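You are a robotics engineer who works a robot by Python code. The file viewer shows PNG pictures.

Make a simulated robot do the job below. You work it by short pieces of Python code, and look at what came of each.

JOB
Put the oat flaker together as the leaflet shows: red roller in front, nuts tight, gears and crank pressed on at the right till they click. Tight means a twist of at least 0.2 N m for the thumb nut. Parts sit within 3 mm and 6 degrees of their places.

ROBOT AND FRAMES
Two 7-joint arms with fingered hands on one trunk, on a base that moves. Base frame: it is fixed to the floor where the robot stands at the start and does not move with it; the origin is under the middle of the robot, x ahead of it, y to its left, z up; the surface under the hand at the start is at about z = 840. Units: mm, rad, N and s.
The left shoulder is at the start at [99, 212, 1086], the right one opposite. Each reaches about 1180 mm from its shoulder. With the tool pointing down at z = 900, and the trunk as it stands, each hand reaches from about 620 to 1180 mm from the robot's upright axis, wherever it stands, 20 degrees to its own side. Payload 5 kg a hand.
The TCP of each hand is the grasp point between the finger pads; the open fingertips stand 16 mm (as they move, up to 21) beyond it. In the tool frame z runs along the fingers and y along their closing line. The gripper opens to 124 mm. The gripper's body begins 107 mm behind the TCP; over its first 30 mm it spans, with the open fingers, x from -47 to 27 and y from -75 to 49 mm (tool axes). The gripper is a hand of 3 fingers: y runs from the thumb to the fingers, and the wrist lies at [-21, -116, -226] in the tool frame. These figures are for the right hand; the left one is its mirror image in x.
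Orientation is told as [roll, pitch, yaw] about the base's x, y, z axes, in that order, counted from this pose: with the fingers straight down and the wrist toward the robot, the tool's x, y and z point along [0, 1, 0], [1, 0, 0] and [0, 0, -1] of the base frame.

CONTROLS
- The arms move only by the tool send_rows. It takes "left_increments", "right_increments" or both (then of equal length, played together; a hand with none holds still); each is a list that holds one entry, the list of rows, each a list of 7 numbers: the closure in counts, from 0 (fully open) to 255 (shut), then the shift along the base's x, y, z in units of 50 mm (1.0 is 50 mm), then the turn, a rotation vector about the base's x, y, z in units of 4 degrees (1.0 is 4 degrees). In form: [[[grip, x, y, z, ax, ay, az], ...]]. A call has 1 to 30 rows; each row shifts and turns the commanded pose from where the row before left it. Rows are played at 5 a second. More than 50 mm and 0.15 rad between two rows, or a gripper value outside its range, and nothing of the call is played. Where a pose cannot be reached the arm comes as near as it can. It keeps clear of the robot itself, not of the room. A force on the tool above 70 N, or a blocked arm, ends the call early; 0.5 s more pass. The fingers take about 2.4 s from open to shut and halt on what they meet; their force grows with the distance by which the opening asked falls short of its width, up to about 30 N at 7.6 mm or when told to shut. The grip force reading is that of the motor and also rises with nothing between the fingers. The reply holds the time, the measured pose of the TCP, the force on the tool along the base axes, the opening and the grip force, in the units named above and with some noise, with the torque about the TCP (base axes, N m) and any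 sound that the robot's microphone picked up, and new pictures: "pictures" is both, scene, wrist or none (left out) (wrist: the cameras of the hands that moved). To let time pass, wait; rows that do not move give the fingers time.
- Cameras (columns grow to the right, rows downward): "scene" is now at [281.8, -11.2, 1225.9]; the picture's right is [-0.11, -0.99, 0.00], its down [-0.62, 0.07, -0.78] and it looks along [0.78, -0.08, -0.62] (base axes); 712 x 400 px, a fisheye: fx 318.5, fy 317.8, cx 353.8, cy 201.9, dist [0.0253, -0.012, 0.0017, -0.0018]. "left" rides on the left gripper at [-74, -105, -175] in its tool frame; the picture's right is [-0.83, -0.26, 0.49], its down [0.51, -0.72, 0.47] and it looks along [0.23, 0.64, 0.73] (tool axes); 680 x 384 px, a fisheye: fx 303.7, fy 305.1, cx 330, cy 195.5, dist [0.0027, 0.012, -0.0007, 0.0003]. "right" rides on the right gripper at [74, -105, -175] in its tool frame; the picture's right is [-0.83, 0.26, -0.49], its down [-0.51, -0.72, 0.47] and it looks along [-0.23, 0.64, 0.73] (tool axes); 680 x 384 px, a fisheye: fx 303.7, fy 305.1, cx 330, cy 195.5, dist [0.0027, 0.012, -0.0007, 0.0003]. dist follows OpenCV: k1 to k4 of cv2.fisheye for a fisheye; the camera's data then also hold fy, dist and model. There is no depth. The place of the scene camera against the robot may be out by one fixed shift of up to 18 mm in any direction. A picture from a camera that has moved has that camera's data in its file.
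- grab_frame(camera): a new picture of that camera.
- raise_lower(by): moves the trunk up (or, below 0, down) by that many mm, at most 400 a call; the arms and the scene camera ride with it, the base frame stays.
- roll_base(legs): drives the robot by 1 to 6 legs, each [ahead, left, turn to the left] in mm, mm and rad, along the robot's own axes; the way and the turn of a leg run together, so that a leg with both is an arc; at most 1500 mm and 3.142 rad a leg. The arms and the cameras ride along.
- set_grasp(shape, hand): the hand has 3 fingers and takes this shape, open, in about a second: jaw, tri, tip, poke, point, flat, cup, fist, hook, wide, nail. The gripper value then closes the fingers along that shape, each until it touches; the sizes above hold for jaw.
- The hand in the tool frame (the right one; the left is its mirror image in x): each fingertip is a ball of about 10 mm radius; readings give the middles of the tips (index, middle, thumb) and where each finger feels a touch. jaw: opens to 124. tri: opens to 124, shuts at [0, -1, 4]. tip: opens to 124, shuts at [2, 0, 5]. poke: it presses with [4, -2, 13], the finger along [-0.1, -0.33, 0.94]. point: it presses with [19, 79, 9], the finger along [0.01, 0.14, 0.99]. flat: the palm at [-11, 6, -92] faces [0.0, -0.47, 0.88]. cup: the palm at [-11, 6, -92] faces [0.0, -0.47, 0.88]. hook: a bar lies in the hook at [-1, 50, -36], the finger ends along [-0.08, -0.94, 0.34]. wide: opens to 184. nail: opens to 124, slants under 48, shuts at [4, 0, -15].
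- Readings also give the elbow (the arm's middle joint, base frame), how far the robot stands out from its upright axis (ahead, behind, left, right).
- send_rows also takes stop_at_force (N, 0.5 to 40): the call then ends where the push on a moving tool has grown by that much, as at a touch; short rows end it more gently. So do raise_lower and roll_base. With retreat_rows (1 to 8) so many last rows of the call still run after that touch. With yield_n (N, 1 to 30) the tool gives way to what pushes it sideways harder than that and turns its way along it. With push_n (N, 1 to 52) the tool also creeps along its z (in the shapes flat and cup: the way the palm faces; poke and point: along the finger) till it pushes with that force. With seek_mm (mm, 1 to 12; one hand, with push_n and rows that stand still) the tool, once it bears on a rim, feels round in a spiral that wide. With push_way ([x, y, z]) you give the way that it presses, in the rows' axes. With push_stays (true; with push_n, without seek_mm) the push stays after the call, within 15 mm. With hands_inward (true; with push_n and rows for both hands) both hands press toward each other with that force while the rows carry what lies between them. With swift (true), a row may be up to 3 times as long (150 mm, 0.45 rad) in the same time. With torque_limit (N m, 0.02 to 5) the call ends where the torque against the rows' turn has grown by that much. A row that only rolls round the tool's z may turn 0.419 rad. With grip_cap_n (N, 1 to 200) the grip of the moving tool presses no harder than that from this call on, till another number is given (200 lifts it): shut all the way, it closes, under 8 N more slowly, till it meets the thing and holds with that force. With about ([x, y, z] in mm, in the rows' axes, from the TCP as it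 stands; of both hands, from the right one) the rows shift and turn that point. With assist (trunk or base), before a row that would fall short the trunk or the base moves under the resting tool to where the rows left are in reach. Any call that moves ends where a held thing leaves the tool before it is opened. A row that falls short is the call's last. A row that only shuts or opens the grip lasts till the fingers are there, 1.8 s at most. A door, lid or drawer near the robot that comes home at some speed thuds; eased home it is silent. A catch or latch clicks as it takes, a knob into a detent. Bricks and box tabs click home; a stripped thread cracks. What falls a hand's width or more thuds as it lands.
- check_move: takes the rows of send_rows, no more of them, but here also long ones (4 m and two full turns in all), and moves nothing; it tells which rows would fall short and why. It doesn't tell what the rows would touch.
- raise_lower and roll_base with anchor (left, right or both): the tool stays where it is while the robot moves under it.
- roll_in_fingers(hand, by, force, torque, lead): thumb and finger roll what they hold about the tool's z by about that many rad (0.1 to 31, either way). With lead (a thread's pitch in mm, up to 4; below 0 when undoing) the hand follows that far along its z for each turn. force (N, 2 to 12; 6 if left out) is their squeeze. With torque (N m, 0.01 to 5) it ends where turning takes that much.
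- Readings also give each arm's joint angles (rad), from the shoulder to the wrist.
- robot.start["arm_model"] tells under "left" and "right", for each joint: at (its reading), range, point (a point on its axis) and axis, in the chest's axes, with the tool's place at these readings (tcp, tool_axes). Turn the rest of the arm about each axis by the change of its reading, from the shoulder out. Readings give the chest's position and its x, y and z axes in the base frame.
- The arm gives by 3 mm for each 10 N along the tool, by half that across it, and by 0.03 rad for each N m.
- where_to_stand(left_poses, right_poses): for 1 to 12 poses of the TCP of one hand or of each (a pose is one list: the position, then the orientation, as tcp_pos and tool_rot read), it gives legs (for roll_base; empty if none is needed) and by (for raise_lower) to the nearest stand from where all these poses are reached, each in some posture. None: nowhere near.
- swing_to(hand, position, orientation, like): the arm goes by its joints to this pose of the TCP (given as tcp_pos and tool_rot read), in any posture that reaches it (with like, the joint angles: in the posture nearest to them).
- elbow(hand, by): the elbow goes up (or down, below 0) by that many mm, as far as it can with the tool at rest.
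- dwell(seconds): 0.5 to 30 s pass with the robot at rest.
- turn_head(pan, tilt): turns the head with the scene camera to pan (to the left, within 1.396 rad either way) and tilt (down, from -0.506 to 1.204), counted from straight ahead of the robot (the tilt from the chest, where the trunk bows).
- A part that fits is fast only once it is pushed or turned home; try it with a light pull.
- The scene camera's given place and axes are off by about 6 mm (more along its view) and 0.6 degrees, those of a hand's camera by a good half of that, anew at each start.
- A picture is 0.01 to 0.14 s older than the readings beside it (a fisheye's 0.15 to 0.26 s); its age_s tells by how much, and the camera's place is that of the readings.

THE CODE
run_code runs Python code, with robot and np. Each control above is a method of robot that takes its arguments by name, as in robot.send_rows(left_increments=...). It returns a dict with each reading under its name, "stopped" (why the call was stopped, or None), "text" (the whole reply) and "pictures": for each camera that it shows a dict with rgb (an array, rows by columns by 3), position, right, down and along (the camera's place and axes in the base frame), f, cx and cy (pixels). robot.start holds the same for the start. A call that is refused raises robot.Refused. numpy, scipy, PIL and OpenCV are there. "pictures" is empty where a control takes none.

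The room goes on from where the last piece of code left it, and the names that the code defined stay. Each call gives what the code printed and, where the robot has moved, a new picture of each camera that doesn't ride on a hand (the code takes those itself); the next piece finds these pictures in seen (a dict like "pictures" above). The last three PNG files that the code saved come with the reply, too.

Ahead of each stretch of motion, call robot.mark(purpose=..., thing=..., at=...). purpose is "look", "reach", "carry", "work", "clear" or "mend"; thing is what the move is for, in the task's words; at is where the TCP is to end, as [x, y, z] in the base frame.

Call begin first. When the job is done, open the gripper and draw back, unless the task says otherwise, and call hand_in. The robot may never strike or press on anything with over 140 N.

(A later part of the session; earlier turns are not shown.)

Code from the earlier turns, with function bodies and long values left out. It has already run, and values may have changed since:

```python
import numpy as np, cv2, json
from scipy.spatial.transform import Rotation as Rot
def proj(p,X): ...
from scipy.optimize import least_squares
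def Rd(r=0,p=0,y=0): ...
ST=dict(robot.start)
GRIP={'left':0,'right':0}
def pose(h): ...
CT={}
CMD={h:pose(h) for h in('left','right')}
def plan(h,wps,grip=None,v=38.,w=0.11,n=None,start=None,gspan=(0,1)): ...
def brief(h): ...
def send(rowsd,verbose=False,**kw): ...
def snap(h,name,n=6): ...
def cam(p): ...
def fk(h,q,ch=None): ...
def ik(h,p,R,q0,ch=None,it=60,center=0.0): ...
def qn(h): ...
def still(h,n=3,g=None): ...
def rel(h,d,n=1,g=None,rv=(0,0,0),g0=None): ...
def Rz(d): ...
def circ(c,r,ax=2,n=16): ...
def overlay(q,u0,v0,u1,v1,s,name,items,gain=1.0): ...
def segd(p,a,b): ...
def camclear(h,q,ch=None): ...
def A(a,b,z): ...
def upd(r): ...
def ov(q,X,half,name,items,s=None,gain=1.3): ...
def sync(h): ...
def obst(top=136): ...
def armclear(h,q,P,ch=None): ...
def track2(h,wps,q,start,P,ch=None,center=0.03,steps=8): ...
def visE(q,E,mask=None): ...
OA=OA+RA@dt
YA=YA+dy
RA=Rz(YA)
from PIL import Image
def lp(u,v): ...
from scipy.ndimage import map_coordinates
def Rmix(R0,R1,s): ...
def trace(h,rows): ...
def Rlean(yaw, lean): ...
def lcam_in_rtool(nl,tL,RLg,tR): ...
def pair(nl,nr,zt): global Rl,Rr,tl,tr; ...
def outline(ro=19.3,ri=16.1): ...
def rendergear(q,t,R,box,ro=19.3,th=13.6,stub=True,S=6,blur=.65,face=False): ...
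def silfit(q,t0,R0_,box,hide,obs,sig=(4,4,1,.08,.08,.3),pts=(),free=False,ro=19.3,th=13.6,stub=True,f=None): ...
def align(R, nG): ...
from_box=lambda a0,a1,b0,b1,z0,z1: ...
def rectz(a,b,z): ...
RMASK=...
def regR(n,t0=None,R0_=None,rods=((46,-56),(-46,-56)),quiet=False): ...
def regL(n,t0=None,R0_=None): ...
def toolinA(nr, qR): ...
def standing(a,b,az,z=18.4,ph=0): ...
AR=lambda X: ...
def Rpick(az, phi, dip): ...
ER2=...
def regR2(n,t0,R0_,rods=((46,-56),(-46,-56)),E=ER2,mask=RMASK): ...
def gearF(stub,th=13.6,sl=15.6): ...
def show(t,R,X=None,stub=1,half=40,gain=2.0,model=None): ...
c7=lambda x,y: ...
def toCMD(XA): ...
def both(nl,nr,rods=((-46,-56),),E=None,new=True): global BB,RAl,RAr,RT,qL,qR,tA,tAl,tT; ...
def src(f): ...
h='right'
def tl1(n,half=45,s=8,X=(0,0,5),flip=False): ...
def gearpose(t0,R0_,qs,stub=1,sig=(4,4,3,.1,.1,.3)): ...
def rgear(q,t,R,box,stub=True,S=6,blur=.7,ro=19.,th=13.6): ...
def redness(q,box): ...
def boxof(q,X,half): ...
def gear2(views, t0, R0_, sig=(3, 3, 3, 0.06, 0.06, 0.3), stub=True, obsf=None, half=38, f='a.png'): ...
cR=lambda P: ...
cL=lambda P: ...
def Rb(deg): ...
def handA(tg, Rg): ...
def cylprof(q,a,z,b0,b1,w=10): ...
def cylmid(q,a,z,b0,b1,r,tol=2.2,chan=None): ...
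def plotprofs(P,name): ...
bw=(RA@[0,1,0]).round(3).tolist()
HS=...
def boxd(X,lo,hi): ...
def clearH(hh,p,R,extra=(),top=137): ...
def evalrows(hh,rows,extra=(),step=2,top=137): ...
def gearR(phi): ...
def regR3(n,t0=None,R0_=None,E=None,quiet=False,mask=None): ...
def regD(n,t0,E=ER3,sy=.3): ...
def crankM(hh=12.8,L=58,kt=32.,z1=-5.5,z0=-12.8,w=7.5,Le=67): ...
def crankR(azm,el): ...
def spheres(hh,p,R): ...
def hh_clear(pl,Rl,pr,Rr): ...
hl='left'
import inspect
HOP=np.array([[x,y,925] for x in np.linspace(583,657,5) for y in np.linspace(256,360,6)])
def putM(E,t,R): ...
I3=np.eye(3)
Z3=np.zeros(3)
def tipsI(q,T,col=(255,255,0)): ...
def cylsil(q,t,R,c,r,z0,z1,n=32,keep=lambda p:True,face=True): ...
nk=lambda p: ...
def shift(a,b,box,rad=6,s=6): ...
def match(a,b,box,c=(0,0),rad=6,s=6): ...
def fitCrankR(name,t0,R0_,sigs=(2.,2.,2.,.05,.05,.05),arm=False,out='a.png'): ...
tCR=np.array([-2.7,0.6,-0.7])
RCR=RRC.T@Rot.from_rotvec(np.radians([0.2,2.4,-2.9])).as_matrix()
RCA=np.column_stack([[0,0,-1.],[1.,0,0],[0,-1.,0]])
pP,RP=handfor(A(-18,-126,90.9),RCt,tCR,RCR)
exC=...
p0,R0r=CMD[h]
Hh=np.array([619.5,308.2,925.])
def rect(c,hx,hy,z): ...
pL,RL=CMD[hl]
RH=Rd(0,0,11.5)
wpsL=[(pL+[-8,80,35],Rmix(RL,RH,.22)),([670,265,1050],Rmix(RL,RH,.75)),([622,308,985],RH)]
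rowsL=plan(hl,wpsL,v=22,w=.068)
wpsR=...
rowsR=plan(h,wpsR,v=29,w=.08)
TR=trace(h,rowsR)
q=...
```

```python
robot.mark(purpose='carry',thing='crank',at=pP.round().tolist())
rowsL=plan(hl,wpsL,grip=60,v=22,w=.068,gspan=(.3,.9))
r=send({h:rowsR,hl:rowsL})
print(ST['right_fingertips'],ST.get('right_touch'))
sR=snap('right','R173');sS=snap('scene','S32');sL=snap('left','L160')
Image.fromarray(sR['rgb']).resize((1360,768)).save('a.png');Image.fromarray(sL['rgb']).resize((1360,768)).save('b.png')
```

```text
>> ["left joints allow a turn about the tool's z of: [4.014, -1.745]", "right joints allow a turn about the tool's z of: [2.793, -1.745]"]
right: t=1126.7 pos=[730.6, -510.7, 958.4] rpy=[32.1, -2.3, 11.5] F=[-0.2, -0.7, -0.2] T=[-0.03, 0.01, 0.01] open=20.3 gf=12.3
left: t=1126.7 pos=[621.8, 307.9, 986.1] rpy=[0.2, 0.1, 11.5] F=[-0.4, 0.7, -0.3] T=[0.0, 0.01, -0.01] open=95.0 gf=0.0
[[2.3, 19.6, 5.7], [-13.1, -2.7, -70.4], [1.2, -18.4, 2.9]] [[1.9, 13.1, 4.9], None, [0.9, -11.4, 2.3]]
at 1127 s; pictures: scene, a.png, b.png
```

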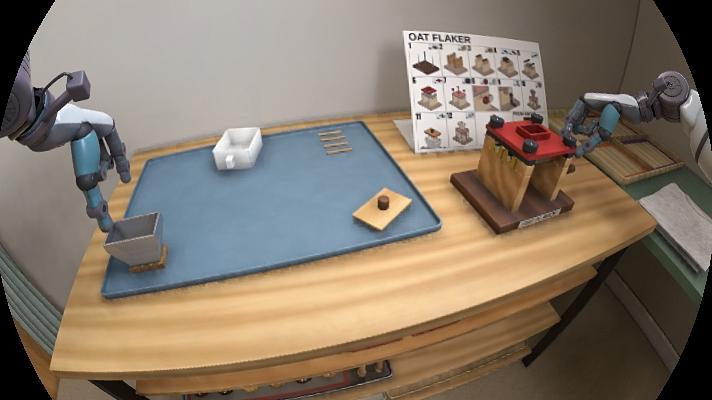

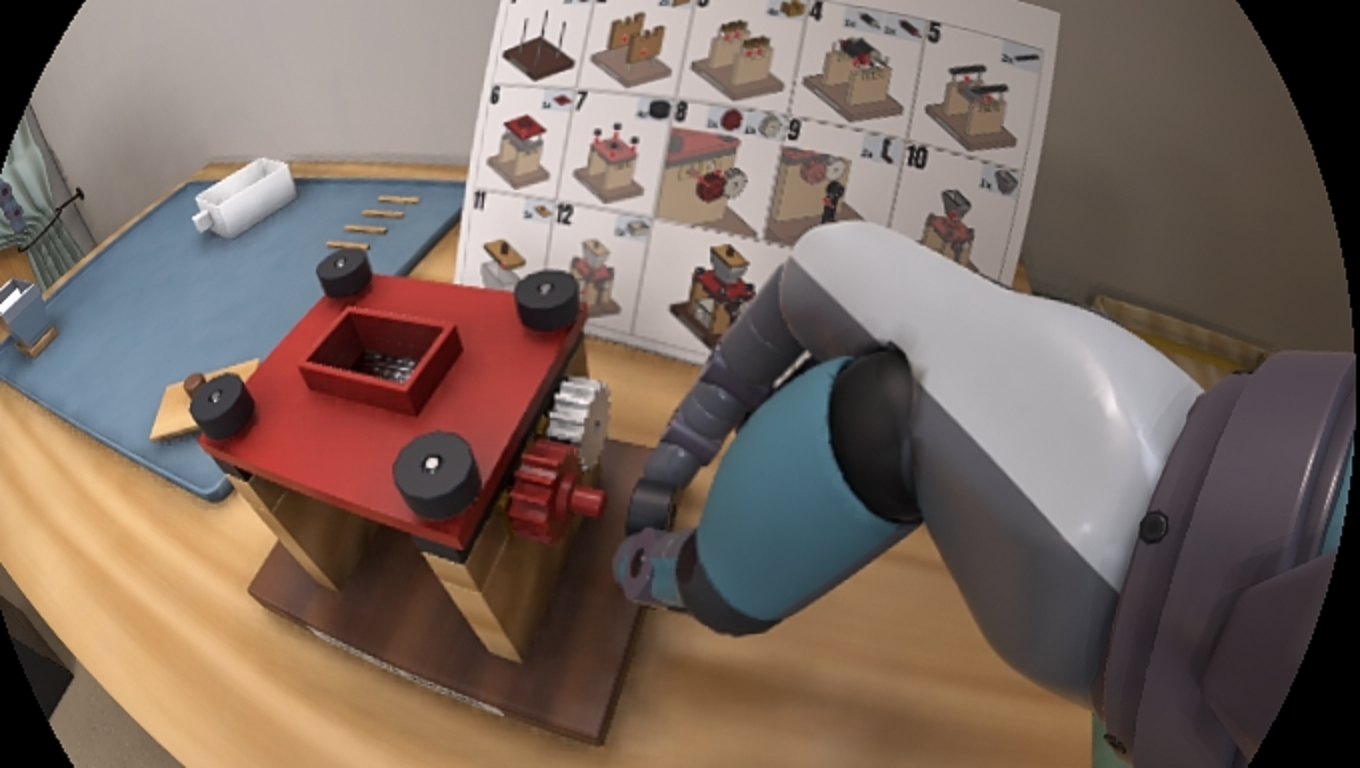

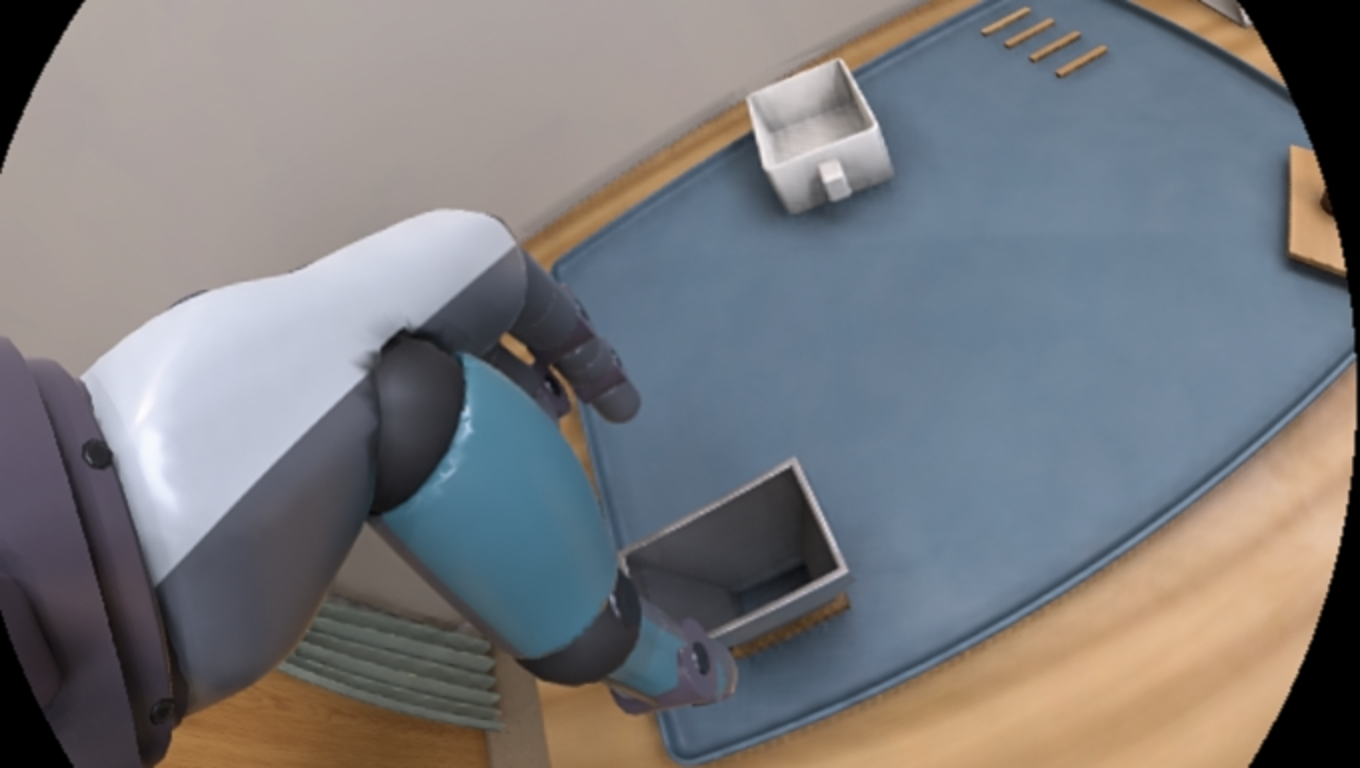

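```python
tCR2,RCR2=fitCrankR('R173',tCR,RCR,sigs=(1.,1.,1.,.05,.05,.05),out='b.png')
qA,tA,RA_=regR2('R173',np.array([724.3,-387.4,865.5]),RA,rods=((46,-56),(-46,-56),(-46,56),(46,56)))
tT,RT=toolinA('R173',qA)
def hubA(ti,Ri):
    c=tT+RT@ti;R=RT@Ri;return c,c+R@[0,0,-12.8],np.degrees(Rot.from_matrix(R@RCA.T).as_rotvec())
print('hub',[np.round(x,1) for x in hubA(tCR,RCR)],[np.round(x,1) for x in hubA(tCR2,RCR2)])
stub=circ((-18,-99,90.9),4.7,ax=1)+circ((-18,-86.6,90.9),4.7,ax=1)+circ((-18,-86.6,90.9),8,ax=1)
ov(qA,np.array([-18,-100,91.]),45,'a.png',[(stub,Z3,I3,(0,255,0)),(crankM(),tT+RT@tCR,RT@RCR,(0,255,255))],s=7,gain=1.5)
overlay(qA,80,110,360,384,4,'c.png',[(visE(qA,ER2,RMASK),Z3,I3,(0,255,0))],1.3)
print(cylmid(qA,-18,90.9,-97,-89,4.7)[:3])
```

```text
efit t [ 733.2 -513.5  958.5] eul [-17.5   88.58 -96.48] sd [0.84 0.35 0.91] [1.4  2.82 2.5 ] n 23 med 0.21
hub in tool [-2.6  1.2 -1.1] rot vs nominal [ 0.3  1.4 -2.9] tips [array([ 2. , 18.5, -7.9]), array([  2.2, -19.5,  -5.2])]
b.png u0,v0,s 290 220 7
efit t [ 725.  -386.7  865.9] eul [-0.02 -0.15 11.31] sd [0.16 0.33 0.24] [0.09 0.08 0.08] n 357 med 0.11
hub [array([ -17. , -125.9,   92.1]), array([ -17. , -113.1,   92. ]), array([-0.4,  0.6, -0.1])] [array([ -16.5, -126. ,   92.5]), array([ -16.4, -113.2,   92.2]), array([-1.3,  0.6, -0.3])]
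a.png u0,v0,s 255 208 7
(np.float64(-0.41055026236581105), np.float64(8.029963467836225), array([0.85597317, 0.        , 0.51702025]))
at 1127 s; pictures: b.png, a.png, c.png
```

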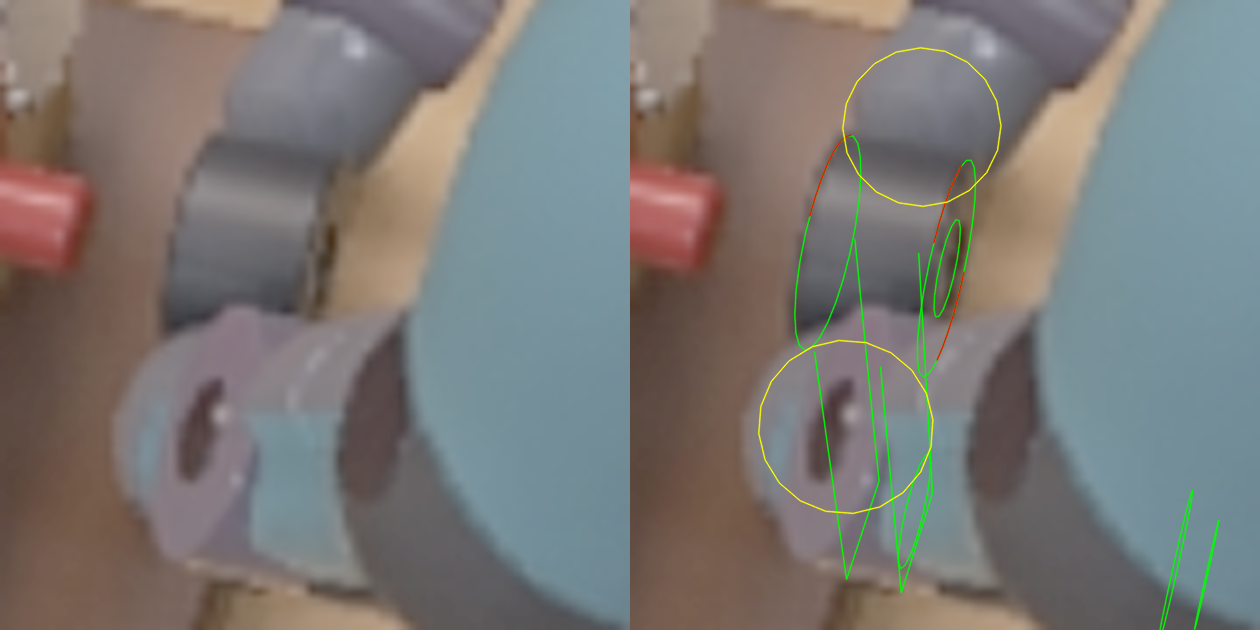

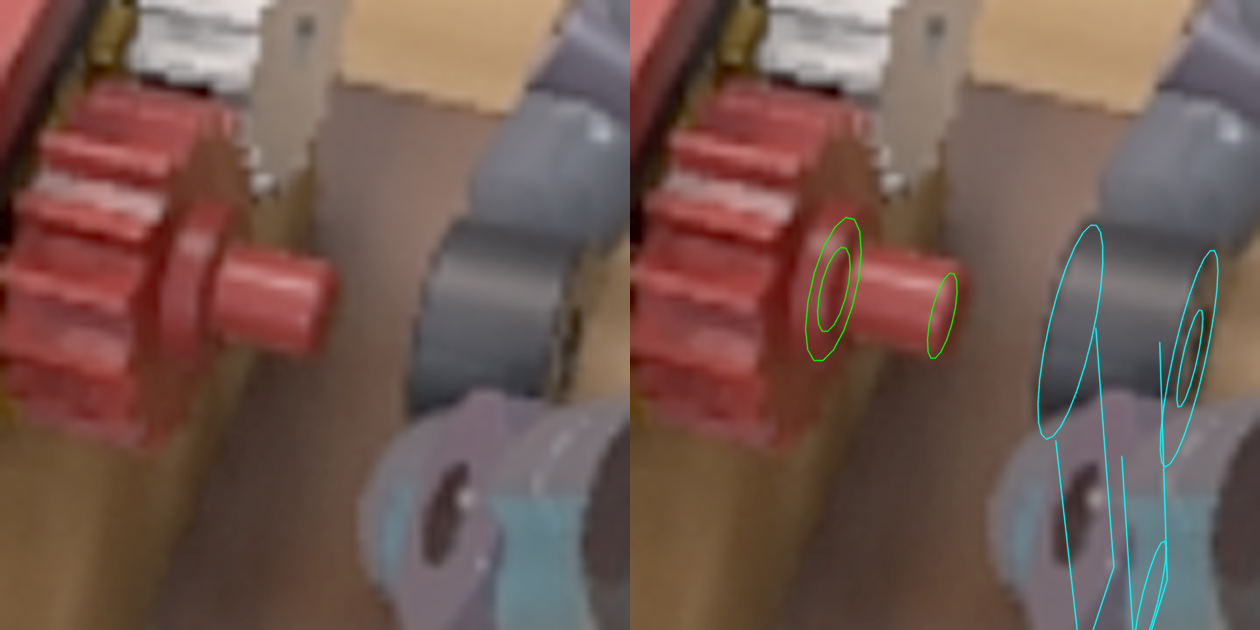

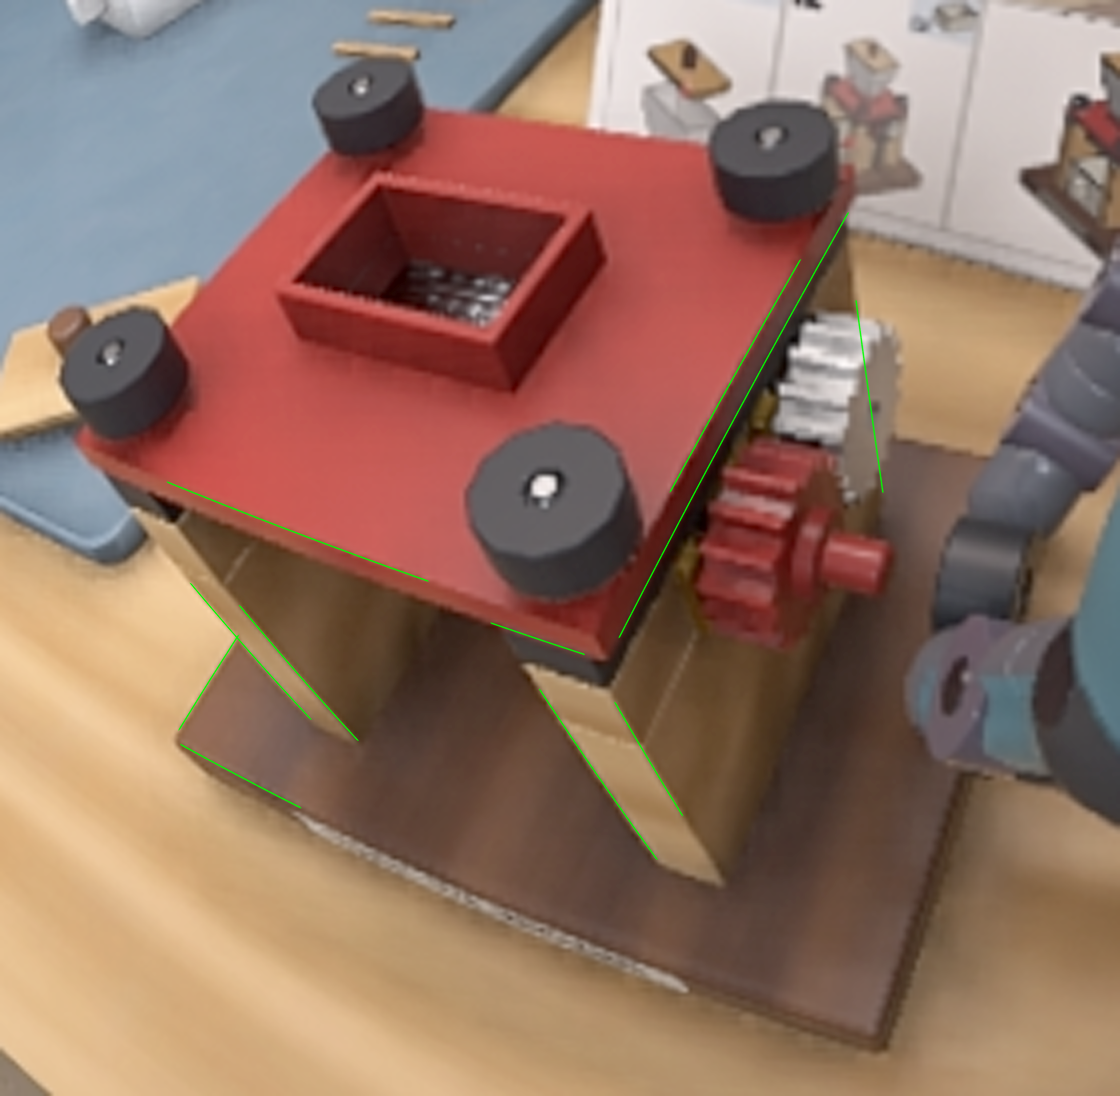

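```python
robot.mark(purpose='work',thing='crank',at=(CMD[h][0]+26*np.array(bw)).round().tolist())
CMD[h]=sync(h)
d1=RA@np.array([-17.5+16.7,9,91.2-92.2])
rows=rel(h,d1,3)+rel(h,RA@np.array([0,14.,0]),7)
r=send({h:rows},stop_at_force=3)
print(ST['right_fingertips'],ST.get('right_touch'))
def lookC(name):
    global qA,tA,RA_,tT,RT
    snap('right',name)
    ti,Ri=fitCrankR(name,tCR,RCR,sigs=(1.5,1.5,1.5,.06,.06,.06),out='b.png')
    qA,tA,RA_=regR2(name,tA,RA_,rods=((46,-56),(-46,-56),(-46,56),(46,56)))
    tT,RT=toolinA(name,qA)
    print('hub',[np.round(x,1) for x in hubA(tCR,RCR)],[np.round(x,1) for x in hubA(ti,Ri)])
    ov(qA,np.array([-18,-100,91.]),45,'a.png',[(stub,Z3,I3,(0,255,0)),(crankM(),tT+RT@ti,RT@Ri,(0,255,255))],s=7,gain=1.5)
    import os;os.remove('b.png')
lookC('R174')
```

```text
>> ["right joints allow a turn about the tool's z of: [2.967, -1.745]", "stopped in row 7 (right hand): the force on the tool changed by as much as was asked; the commanded pose now lies on the row's line, as far along as the tool got"]
STOPPED stopped in row 7 (right hand): the force on the tool changed by as much as was asked; the commanded pose now lies on the row's line, as far along as the tool got
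right: t=1128.6 pos=[728.5, -498.8, 958.9] rpy=[32.1, -2.3, 11.5] F=[0.7, -1.8, -0.7] T=[-0.02, -0.01, 0.01] open=20.2 gf=11.8
[[2.2, 20.0, 6.1], [-13.1, -2.7, -70.4], [-0.4, -19.3, 3.5]] [[1.4, 13.3, 4.8], None, [-1.0, -10.9, 3.0]]
efit t [ 730.4 -501.1  957.4] eul [ -43.52   89.44 -121.86] sd [1.1  0.45 1.28] [1.54 3.38 3.01] n 22 med 0.22
hub in tool [-3.3  1.2 -1.5] rot vs nominal [-0.3  2.4 -2.9] tips [array([ 2.4, 18.9, -8.7]), array([  3.6, -20.4,  -5.2])]
b.png u0,v0,s 291 220 7
efit t [ 724.2 -386.2  864.8] eul [-0.06  0.04 11.3 ] sd [0.16 0.32 0.23] [0.09 0.07 0.08] n 346 med 0.09
hub [array([ -17.1, -113. ,   92.1]), array([ -17.1, -100.2,   92. ]), array([-0.3,  0.4, -0.2])] [array([ -16.5, -114. ,   92.5]), array([ -16.5, -101.2,   92.4]), array([-0.3,  0.4,  0.4])]
a.png u0,v0,s 272 212 7
at 1129 s; pictures: scene, a.png
```

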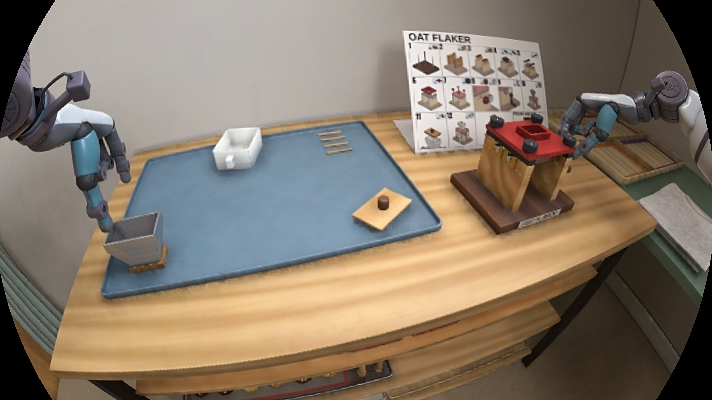

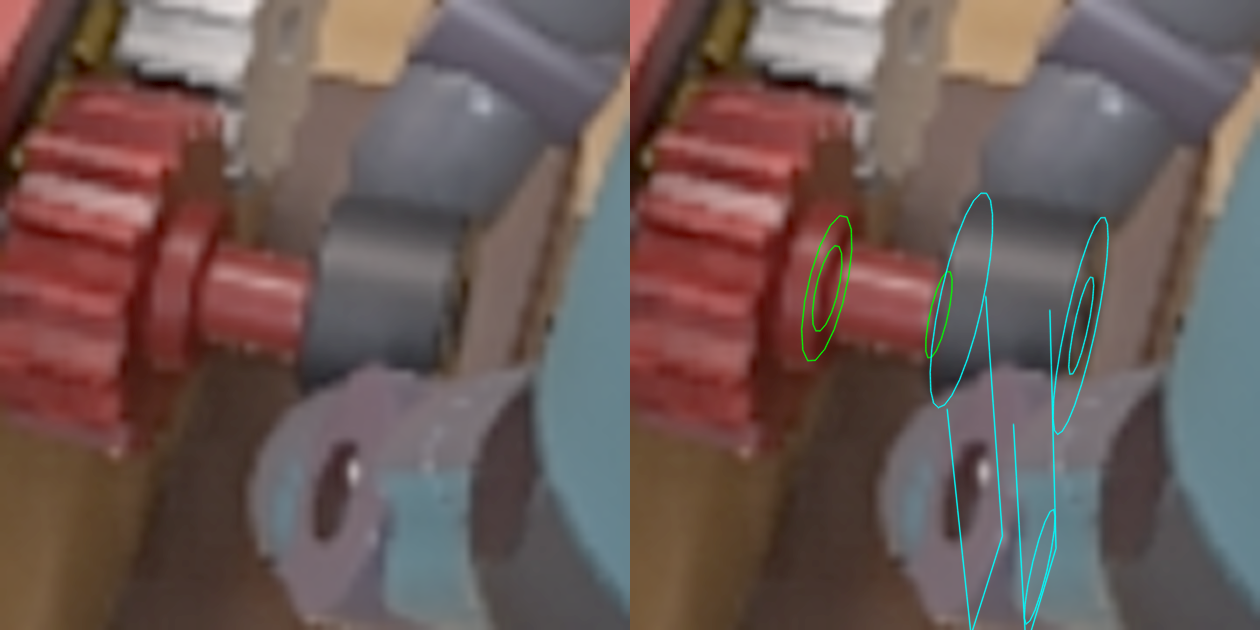

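```python
CMD[h]=sync(h)
r=send({h:rel(h,RA@np.array([-1.2,-0.3,-1.2]),1)})
r=send({h:still(h,6)},push_n=8,push_way=bw,seek_mm=4)
print(ST['right_fingertips'],ST.get('right_touch'))
lookC('R175')
```

```text
>> ["right joints allow a turn about the tool's z of: [2.967, -1.745]"]
right: t=1129.2 pos=[727.3, -498.7, 956.0] rpy=[32.1, -2.3, 11.5] F=[0.2, -0.8, -0.1] T=[0.01, 0.01, 0.01] open=20.3 gf=12.2
  >> ["right joints allow a turn about the tool's z of: [2.967, -1.745]", 'the right tool went since the first touch: [-0.7, 1.0, 0.7]', 'heard: snap', 'stopped in row 6 (right hand): it sank and bears again, or is held from two sides; the commanded pose is now the measured one']
STOPPED stopped in row 6 (right hand): it sank and bears again, or is held from two sides; the commanded pose is now the measured one
right: t=1132.7 pos=[724.0, -487.4, 958.4] rpy=[32.5, -2.6, 11.1] F=[0.6, -3.3, 0.9] T=[-0.03, 0.0, -0.02] open=20.7 gf=12.2
[[1.7, 20.1, 5.0], [-13.1, -2.7, -70.4], [-0.4, -19.3, 3.5]] [[1.5, 12.6, 4.8], None, [1.4, -11.0, 2.1]]
efit t [ 726.4 -489.8  956.7] eul [ -30.17   89.45 -109.77] sd [1.31 0.47 1.37] [1.61 3.39 3.04] n 23 med 0.22
hub in tool [-3.5  1.5 -1.7] rot vs nominal [ 0.6  2.  -2.9] tips [array([ 1.9, 18.7, -8.2]), array([  3.7, -20.7,  -5.2])]
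b.png u0,v0,s 292 220 7
efit t [ 724.4 -386.3  864.6] eul [-0.03  0.03 11.17] sd [0.17 0.34 0.25] [0.1  0.08 0.09] n 337 med 0.12
hub [array([ -18.9, -100.7,   91.6]), array([-18.9, -87.9,  91.6]), array([-0.1,  0.3, -0.4])] [array([ -18.1, -101.9,   92.1]), array([-17.9, -89.1,  92. ]), array([-0.4,  0.3, -0.8])]
a.png u0,v0,s 289 213 7
at 1133 s; pictures: scene, a.png
```

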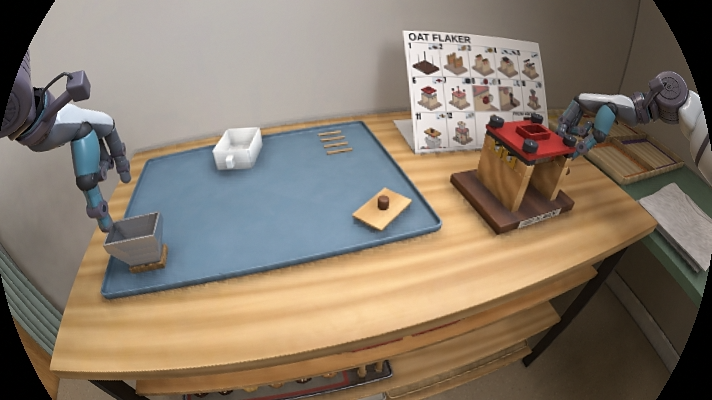

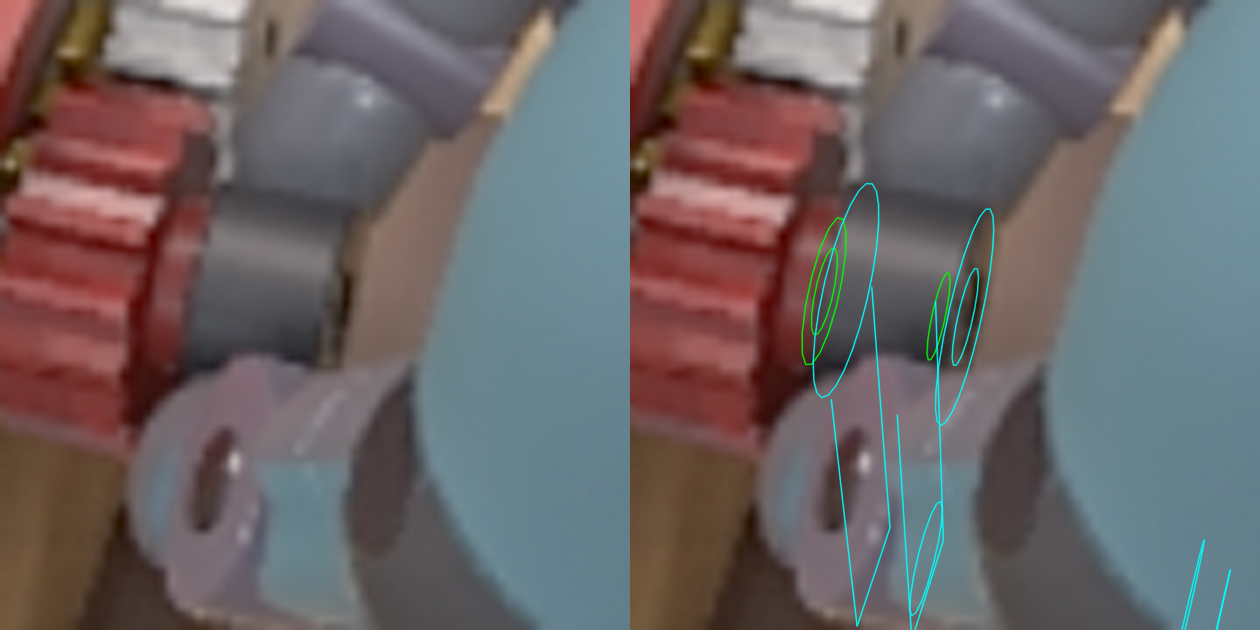

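```python
CMD[h]=sync(h);pb=CMD[h][0].copy()
r=send({h:rel(h,-3.5*np.array(bw),4)+still(h,3)},stop_at_force=7)
print(ST['right_fingertips'],ST.get('right_touch'),RA.T@np.array(ST['right_force']),RA.T@(pose(h)[0]-pb))
lookC('R176')
```

```text
DEV right [-0.7  2.1  1.4] 0.003
  >> ["right joints allow a turn about the tool's z of: [2.967, -1.745]"]
right: t=1134.2 pos=[724.1, -488.2, 959.1] rpy=[32.5, -2.6, 11.2] F=[-0.1, 1.3, -1.5] T=[-0.02, 0.02, 0.0] open=20.7 gf=12.1
[[1.7, 20.1, 5.0], [-13.1, -2.7, -70.4], [0.0, -18.5, 2.8]] [[1.7, 13.2, 5.2], None, [1.5, -11.5, 3.5]] [ 0.15380463  1.29473709 -1.5       ] [-0.25455022 -1.35966429  1.35025377]
efit t [ 725.6 -490.9  957.8] eul [ -45.95   89.59 -125.15] sd [1.41 0.47 1.41] [1.57 3.39 2.98] n 21 med 0.13
hub in tool [-2.7  0.9 -0.8] rot vs nominal [ 0.3  2.1 -2.9] tips [array([ 1.5, 19.3, -7. ]), array([  2.6, -19.3,  -4.1])]
b.png u0,v0,s 290 221 7
efit t [ 724.3 -387.2  865.9] eul [ 0.02  0.04 11.26] sd [0.17 0.39 0.34] [0.11 0.08 0.09] n 334 med 0.13
hub [array([ -19.2, -101.9,   91.9]), array([-19.1, -89.1,  91.8]), array([-0. ,  0.3, -0.3])] [array([ -19. , -101.9,   92. ]), array([-18.9, -89.1,  91.9]), array([-0.3,  0.3, -0.5])]
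a.png u0,v0,s 287 212 7
at 1134 s; pictures: scene, a.png
```

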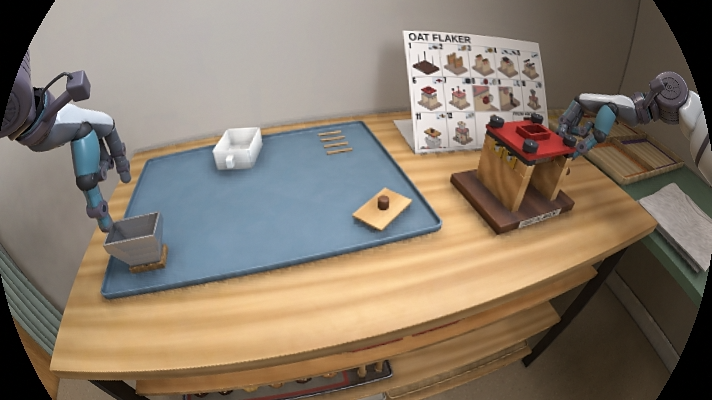

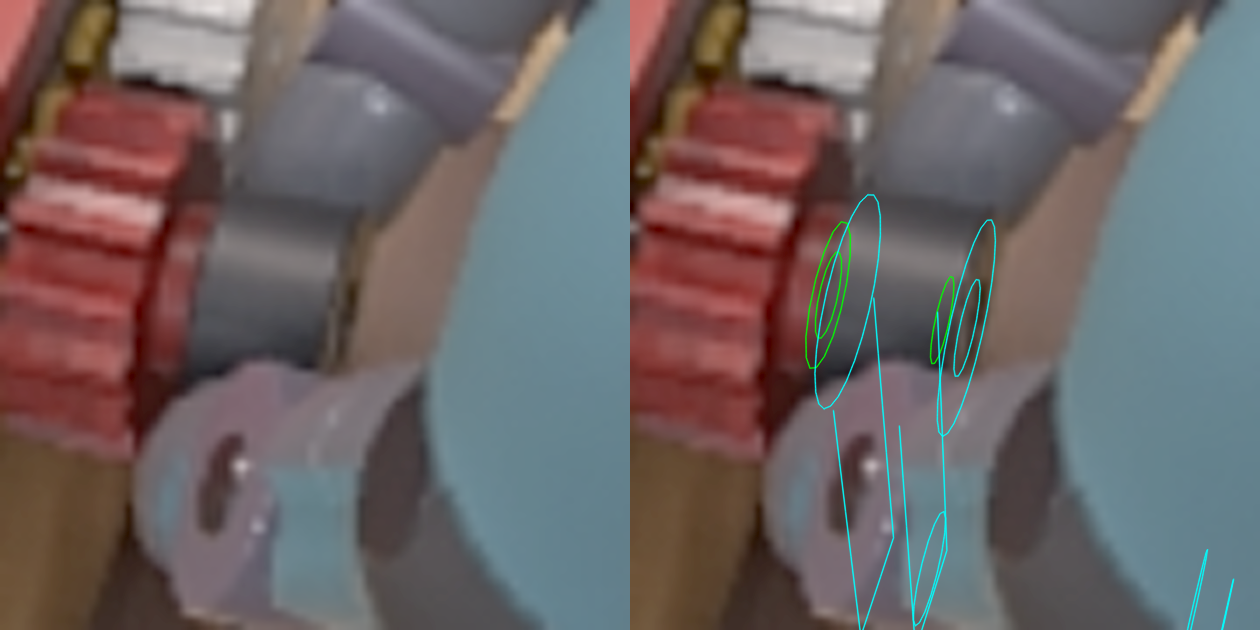

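```python
r=send({h:rel(h,-2.2*np.array(bw),3)+still(h,3)},stop_at_force=4)
print(ST['right_fingertips'],ST.get('right_touch'),RA.T@np.array(ST['right_force']),RA.T@(pose(h)[0]-pb))
lookC('R177')
```

```text
>> ["right joints allow a turn about the tool's z of: [2.967, -1.745]", "stopped in row 6 (right hand): the force on the tool changed by as much as was asked; the commanded pose now lies on the row's line, as far along as the tool got"]
STOPPED stopped in row 6 (right hand): the force on the tool changed by as much as was asked; the commanded pose now lies on the row's line, as far along as the tool got
right: t=1135.9 pos=[724.0, -490.1, 957.5] rpy=[32.5, -2.6, 11.2] F=[-1.0, 1.8, -0.2] T=[0.01, -0.01, -0.02] open=20.7 gf=11.7
[[1.7, 20.1, 5.0], [-13.1, -2.7, -70.4], [2.1, -19.6, 3.2]] [[1.7, 13.2, 5.1], None, [1.6, -10.9, 2.8]] [-0.63224838  1.95965864 -0.2       ] [-0.72082979 -3.20427357 -0.24974623]
efit t [ 727.1 -491.9  957.4] eul [-12.13  89.15 -91.3 ] sd [1.29 0.46 1.36] [1.5  3.38 2.98] n 22 med 0.23
hub in tool [-2.   1.1 -1. ] rot vs nominal [ 0.3  1.7 -2.9] tips [array([ 2. , 19. , -6.5]), array([  2.3, -20.7,  -5.6])]
b.png u0,v0,s 289 220 7
efit t [ 725.4 -387.3  865.1] eul [-0.17 -0.05 11.26] sd [0.17 0.35 0.27] [0.11 0.08 0.09] n 331 med 0.14
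hub [array([ -19.2, -103.7,   91.4]), array([-19.1, -90.9,  91.4]), array([ 0. ,  0.2, -0.3])] [array([ -18.7, -103.2,   92. ]), array([-18.6, -90.4,  91.9]), array([-0.7,  0.2, -0.4])]
a.png u0,v0,s 285 212 7
at 1136 s; pictures: scene, a.png
```

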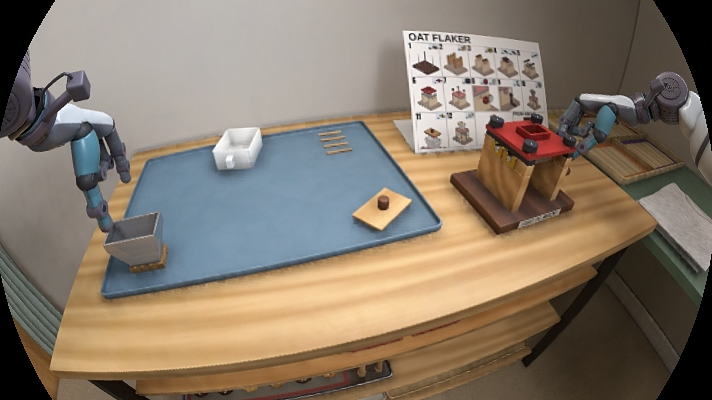

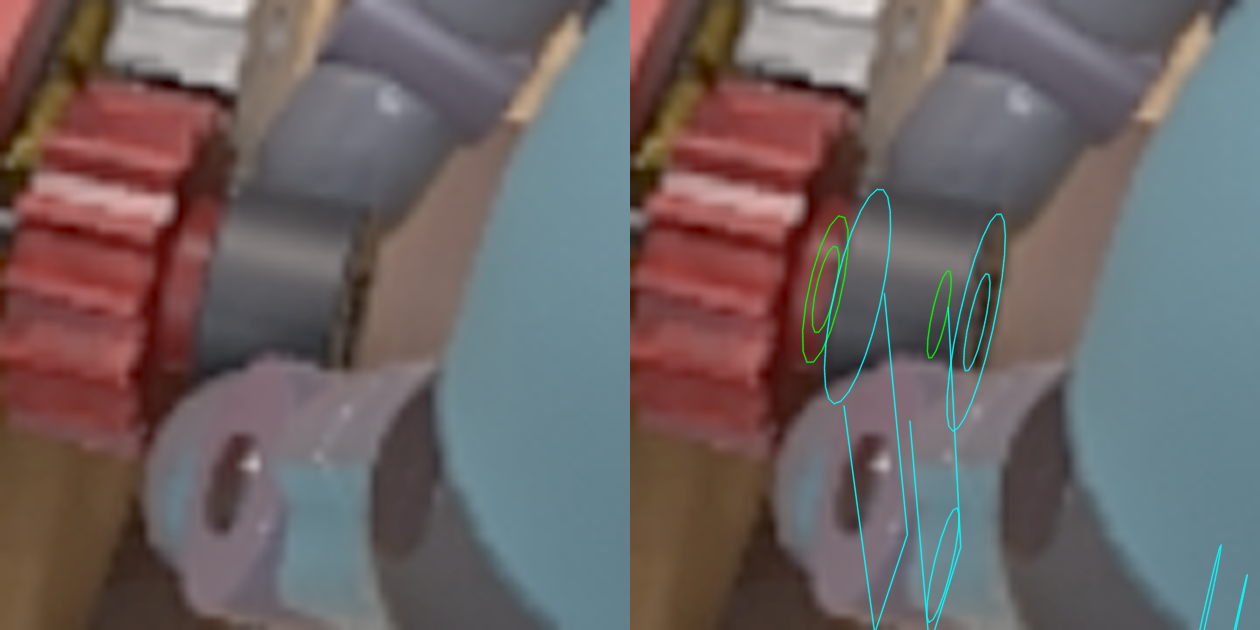

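```python
CMD[h]=sync(h);p0,R0r=CMD[h]
pW=p0+RA@np.array([-5,-75,30.])
print(HS.round())
for z in(250,190):
    plh,Rlh=A(0,0,z),Rd(0,0,YA)
    print(hh_clear(plh,Rlh,pW,R0r))
ql=ik(hl,A(0,0,190),Rd(0,0,YA),np.array([2.57,-0.28,-1.56,1.15,1.28,-1.66,1.59]),it=20,center=.03)[0];qr=ik(h,pW,R0r,qn(h),it=20,center=.03)[0]
def caps(hh,q):
    t,R,ax,pt=fk(hh,q,None);c=t+R@CT[hh]['pos'];return [(pt[1],pt[3],62),(pt[3],pt[5],58),(pt[5],t+R@np.array([0,-20,-120]),48),(c,c+1e-3,25)]
def armarm(ql,qr):
    return round(min(segd(a+(b-a)*k,c,d)-r1-r2 for a,b,r1 in caps(hl,ql) for c,d,r2 in caps(h,qr) for k in np.linspace(0,1,12)))
print(armarm(ql,qr),((pW+R0r@CT[h]['pos']-OA)@RA).round())
```

```text
[[   2.   24.    4.   11.]
 [   5.   36.  -20.   11.]
 [   8.   50.  -45.   12.]
 [   9.   48.  -90.   14.]
 [ -13.   -3.  -65.   11.]
 [ -15.   25.  -45.   12.]
 [ -16.   48.  -55.   12.]
 [ -16.   48.  -90.   14.]
 [   0.  -25.    3.   12.]
 [   0.  -37.  -25.   13.]
 [   0.  -50.  -60.   20.]
 [  -5.  -50. -100.   28.]
 [  -5.   10. -115.   35.]
 [ -10.  -30. -145.   42.]
 [ -15.  -70. -180.   48.]
 [ -21. -116. -226.   55.]
 [  74. -105. -175.   28.]]
(127, (np.int64(16), np.int64(16)))
(95, (np.int64(16), np.int64(16)))
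101 [-139. -208.  304.]
at 1136 s; pictures: none, as the robot has not moved
```

```python
robot.mark(purpose='clear',thing='crank',at=pW.round().tolist())
rows=rel(h,[0,0,0],1,g=186)
GR0=GRIP[h];GRIP[h]=186
rows+=plan(h,[(p0+RA@np.array([0,-22,12.]),R0r),(pW,R0r)],grip=165,v=18,gspan=(0,.5));GRIP[h]=GR0
r=send({h:rows})
robot.mark(purpose='reach',thing='hopper',at=[620,308,918])
r=upd(robot.set_grasp(shape='jaw',hand='left'));GRIP[hl]=0;brief(hl);print(ST['left_fingertips'])
sR=snap('right','R178');sL=snap('left','L161');sS=snap('scene','S33')
Image.fromarray(sR['rgb']).resize((1360,768)).save('a.png');Image.fromarray(sL['rgb']).resize((1360,768)).save('b.png')
```

```text
>> ["right joints allow a turn about the tool's z of: [2.618, -1.396]"]
right: t=1138.7 pos=[733.9, -565.6, 988.5] rpy=[32.7, -2.6, 11.2] F=[0.8, 1.0, 0.9] T=[-0.02, 0.01, 0.02] open=41.6 gf=0.0
left: t=1139.6 pos=[621.8, 308.0, 985.9] rpy=[0.2, 0.1, 11.5] F=[0.7, 0.4, -0.2] T=[0.04, 0.03, 0.01] open=114.0 gf=0.0
[[-8.9, 70.5, 3.9], [15.0, 65.5, 5.0], [0.2, -71.3, 2.2]]
at 1140 s; pictures: scene, a.png, b.png
```

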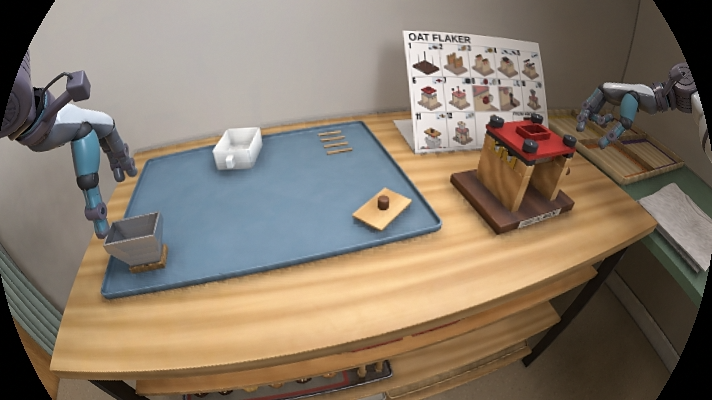

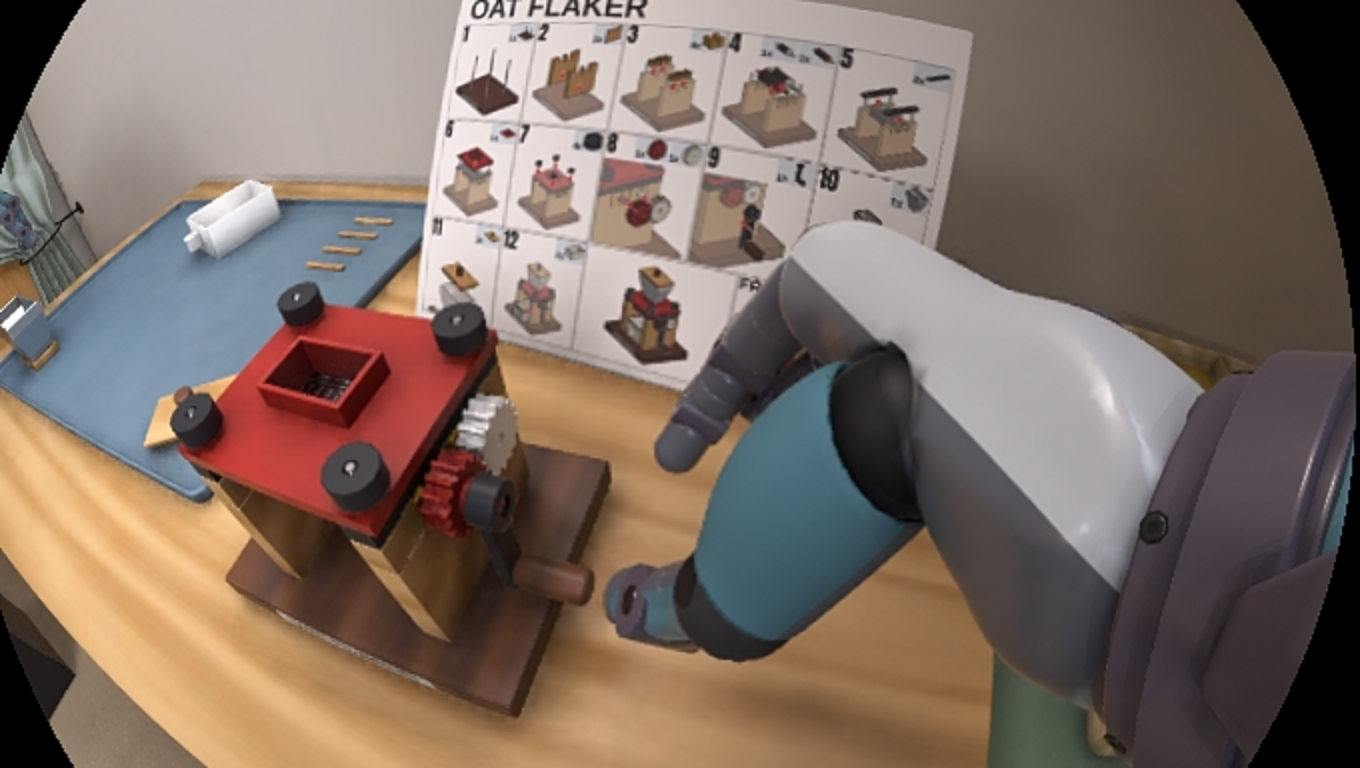

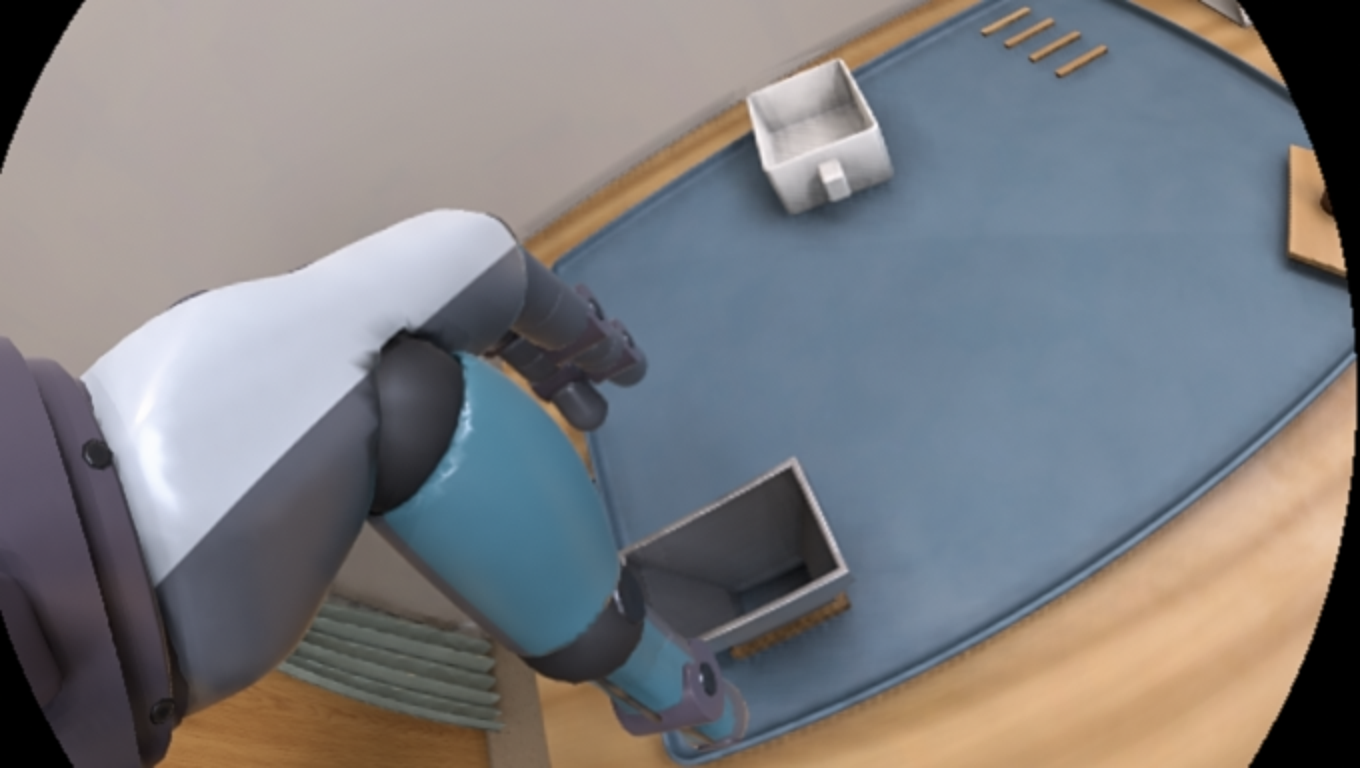

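```python
qA,tA,RA_=regR2('R178',tA,RA_,rods=((46,-56),(-46,-56),(-46,56),(46,56)))
ov(qA,np.array([-18,-105,65.]),55,'a.png',[(crankM(),np.array([-18,-102.5,90.9]),RCA,(0,255,255))],s=6,gain=1.5)
# hopper rim fit with free size
def rimfit(names,t0,yaw0,hx0,hy0,wall=2.4,occl=None):
    x=np.r_[t0,yaw0,hx0,hy0];Q=[cam(n) for n in names]
    for rg in(4,2.5,1.5,1.5):
        ms=[]
        for q,n in zip(Q,names):
            o=ridge(q,x,rg,occl.get(n) if occl else None);ms.append((q,o))
        def f(x):
            return np.concatenate([((proj(q,x[:3]+(np.array([m for m,u,n in o])*[x[4],x[5],0])@Rz(x[3]).T)-np.array([u for m,u,n in o]))*np.array([n for m,u,n in o])).sum(1) for q,o in ms])
        s=least_squares(f,x,loss='cauchy',f_scale=.4);x=s.x
    print(x.round(2),[len(o) for q,o in ms],np.median(np.abs(s.fun)).round(2));return x
def ridge(q,x,rg,occ=None):
    out=[];g=q['rgb'].astype(np.float32).mean(2);s=np.arange(-rg-2,rg+2.01,.25);W=lambda m:x[:3]+Rz(x[3])@(np.array(m)*[x[4],x[5],0])
    for a,b in rect((0,0),1,1,0):
        a=np.array(a,float);b=np.array(b,float)
        for k in np.linspace(.08,.92,16):
            m=a+(b-a)*k;u=proj(q,W(m))
            if not(6<u[0]<g.shape[1]-12 and 6<u[1]<g.shape[0]-6) or (occ and occ(u)):continue
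            d=proj(q,W(m+(b-a)*.01))-u;d/=np.linalg.norm(d);nn=np.array([-d[1],d[0]])
            pr_=np.mean([map_coordinates(g,(u+s[:,None]*nn+o*d).T[::-1],order=1,mode='nearest') for o in(-1,0,1)],0)
            c=pr_[8:-8]-np.maximum(pr_[:-16],pr_[16:]);i=np.argmax(c)
            if c[i]<8 or i in(0,len(c)-1):continue
            w=np.clip(c-.5*c[i],0,None);out.append((m,u+nn*(w*s[8:-8]).sum()/w.sum(),nn))
    return out
xh=rimfit(['L161','S33','R153','L150'],Hh,11.5,28,46.3,occl={'L161':lambda u:u[0]<325 and u[1]>280 or u[0]<355 and u[1]>300,'L150':lambda u:u[0]>672})
xh2=rimfit(['L161','S33'],xh[:3],xh[3],xh[4],xh[5],occl={'L161':lambda u:u[0]<325 and u[1]>280 or u[0]<355 and u[1]>300})
def hopM(hx=29.2,hy=47.5,band=15,zn=-65,zb=-77,nx=15.4,ny=25.1):
    E=rect((0,0),hx,hy,0)+rect((0,0),hx,hy,-band)+rect((0,0),nx,ny,zn)+rect((0,0),nx,ny,zb)
    for sx in(-1,1):
        for sy in(-1,1):E+=[((sx*hx,sy*hy,0),(sx*hx,sy*hy,-band)),((sx*hx,sy*hy,-band),(sx*nx,sy*ny,zn)),((sx*nx,sy*ny,zn),(sx*nx,sy*ny,zb))]
    return E
ov(cam('L161'),xh[:3]-[0,0,25],70,'b.png',[(hopM(),xh[:3],Rz(xh[3]),(0,255,0))],s=5,gain=1.5)
ov(cam('S33'),xh[:3]-[0,0,35],42,'c.png',[(hopM(),xh[:3],Rz(xh[3]),(0,255,0))],s=8,gain=1.5)
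```

```text
efit t [ 724.3 -386.5  865.5] eul [-0.28 -0.16 11.17] sd [0.18 0.33 0.34] [0.09 0.09 0.08] n 354 med 0.13
a.png u0,v0,s 204 214 6
[619.86 308.04 923.38  11.15  27.49  45.9 ] [43, 51, 48, 10] 0.26
[618.52 308.1  925.05  11.02  27.64  46.41] [43, 53] 0.14
b.png u0,v0,s 303 216 5
c.png u0,v0,s 98 202 8
at 1140 s; pictures: a.png, b.png, c.png
```

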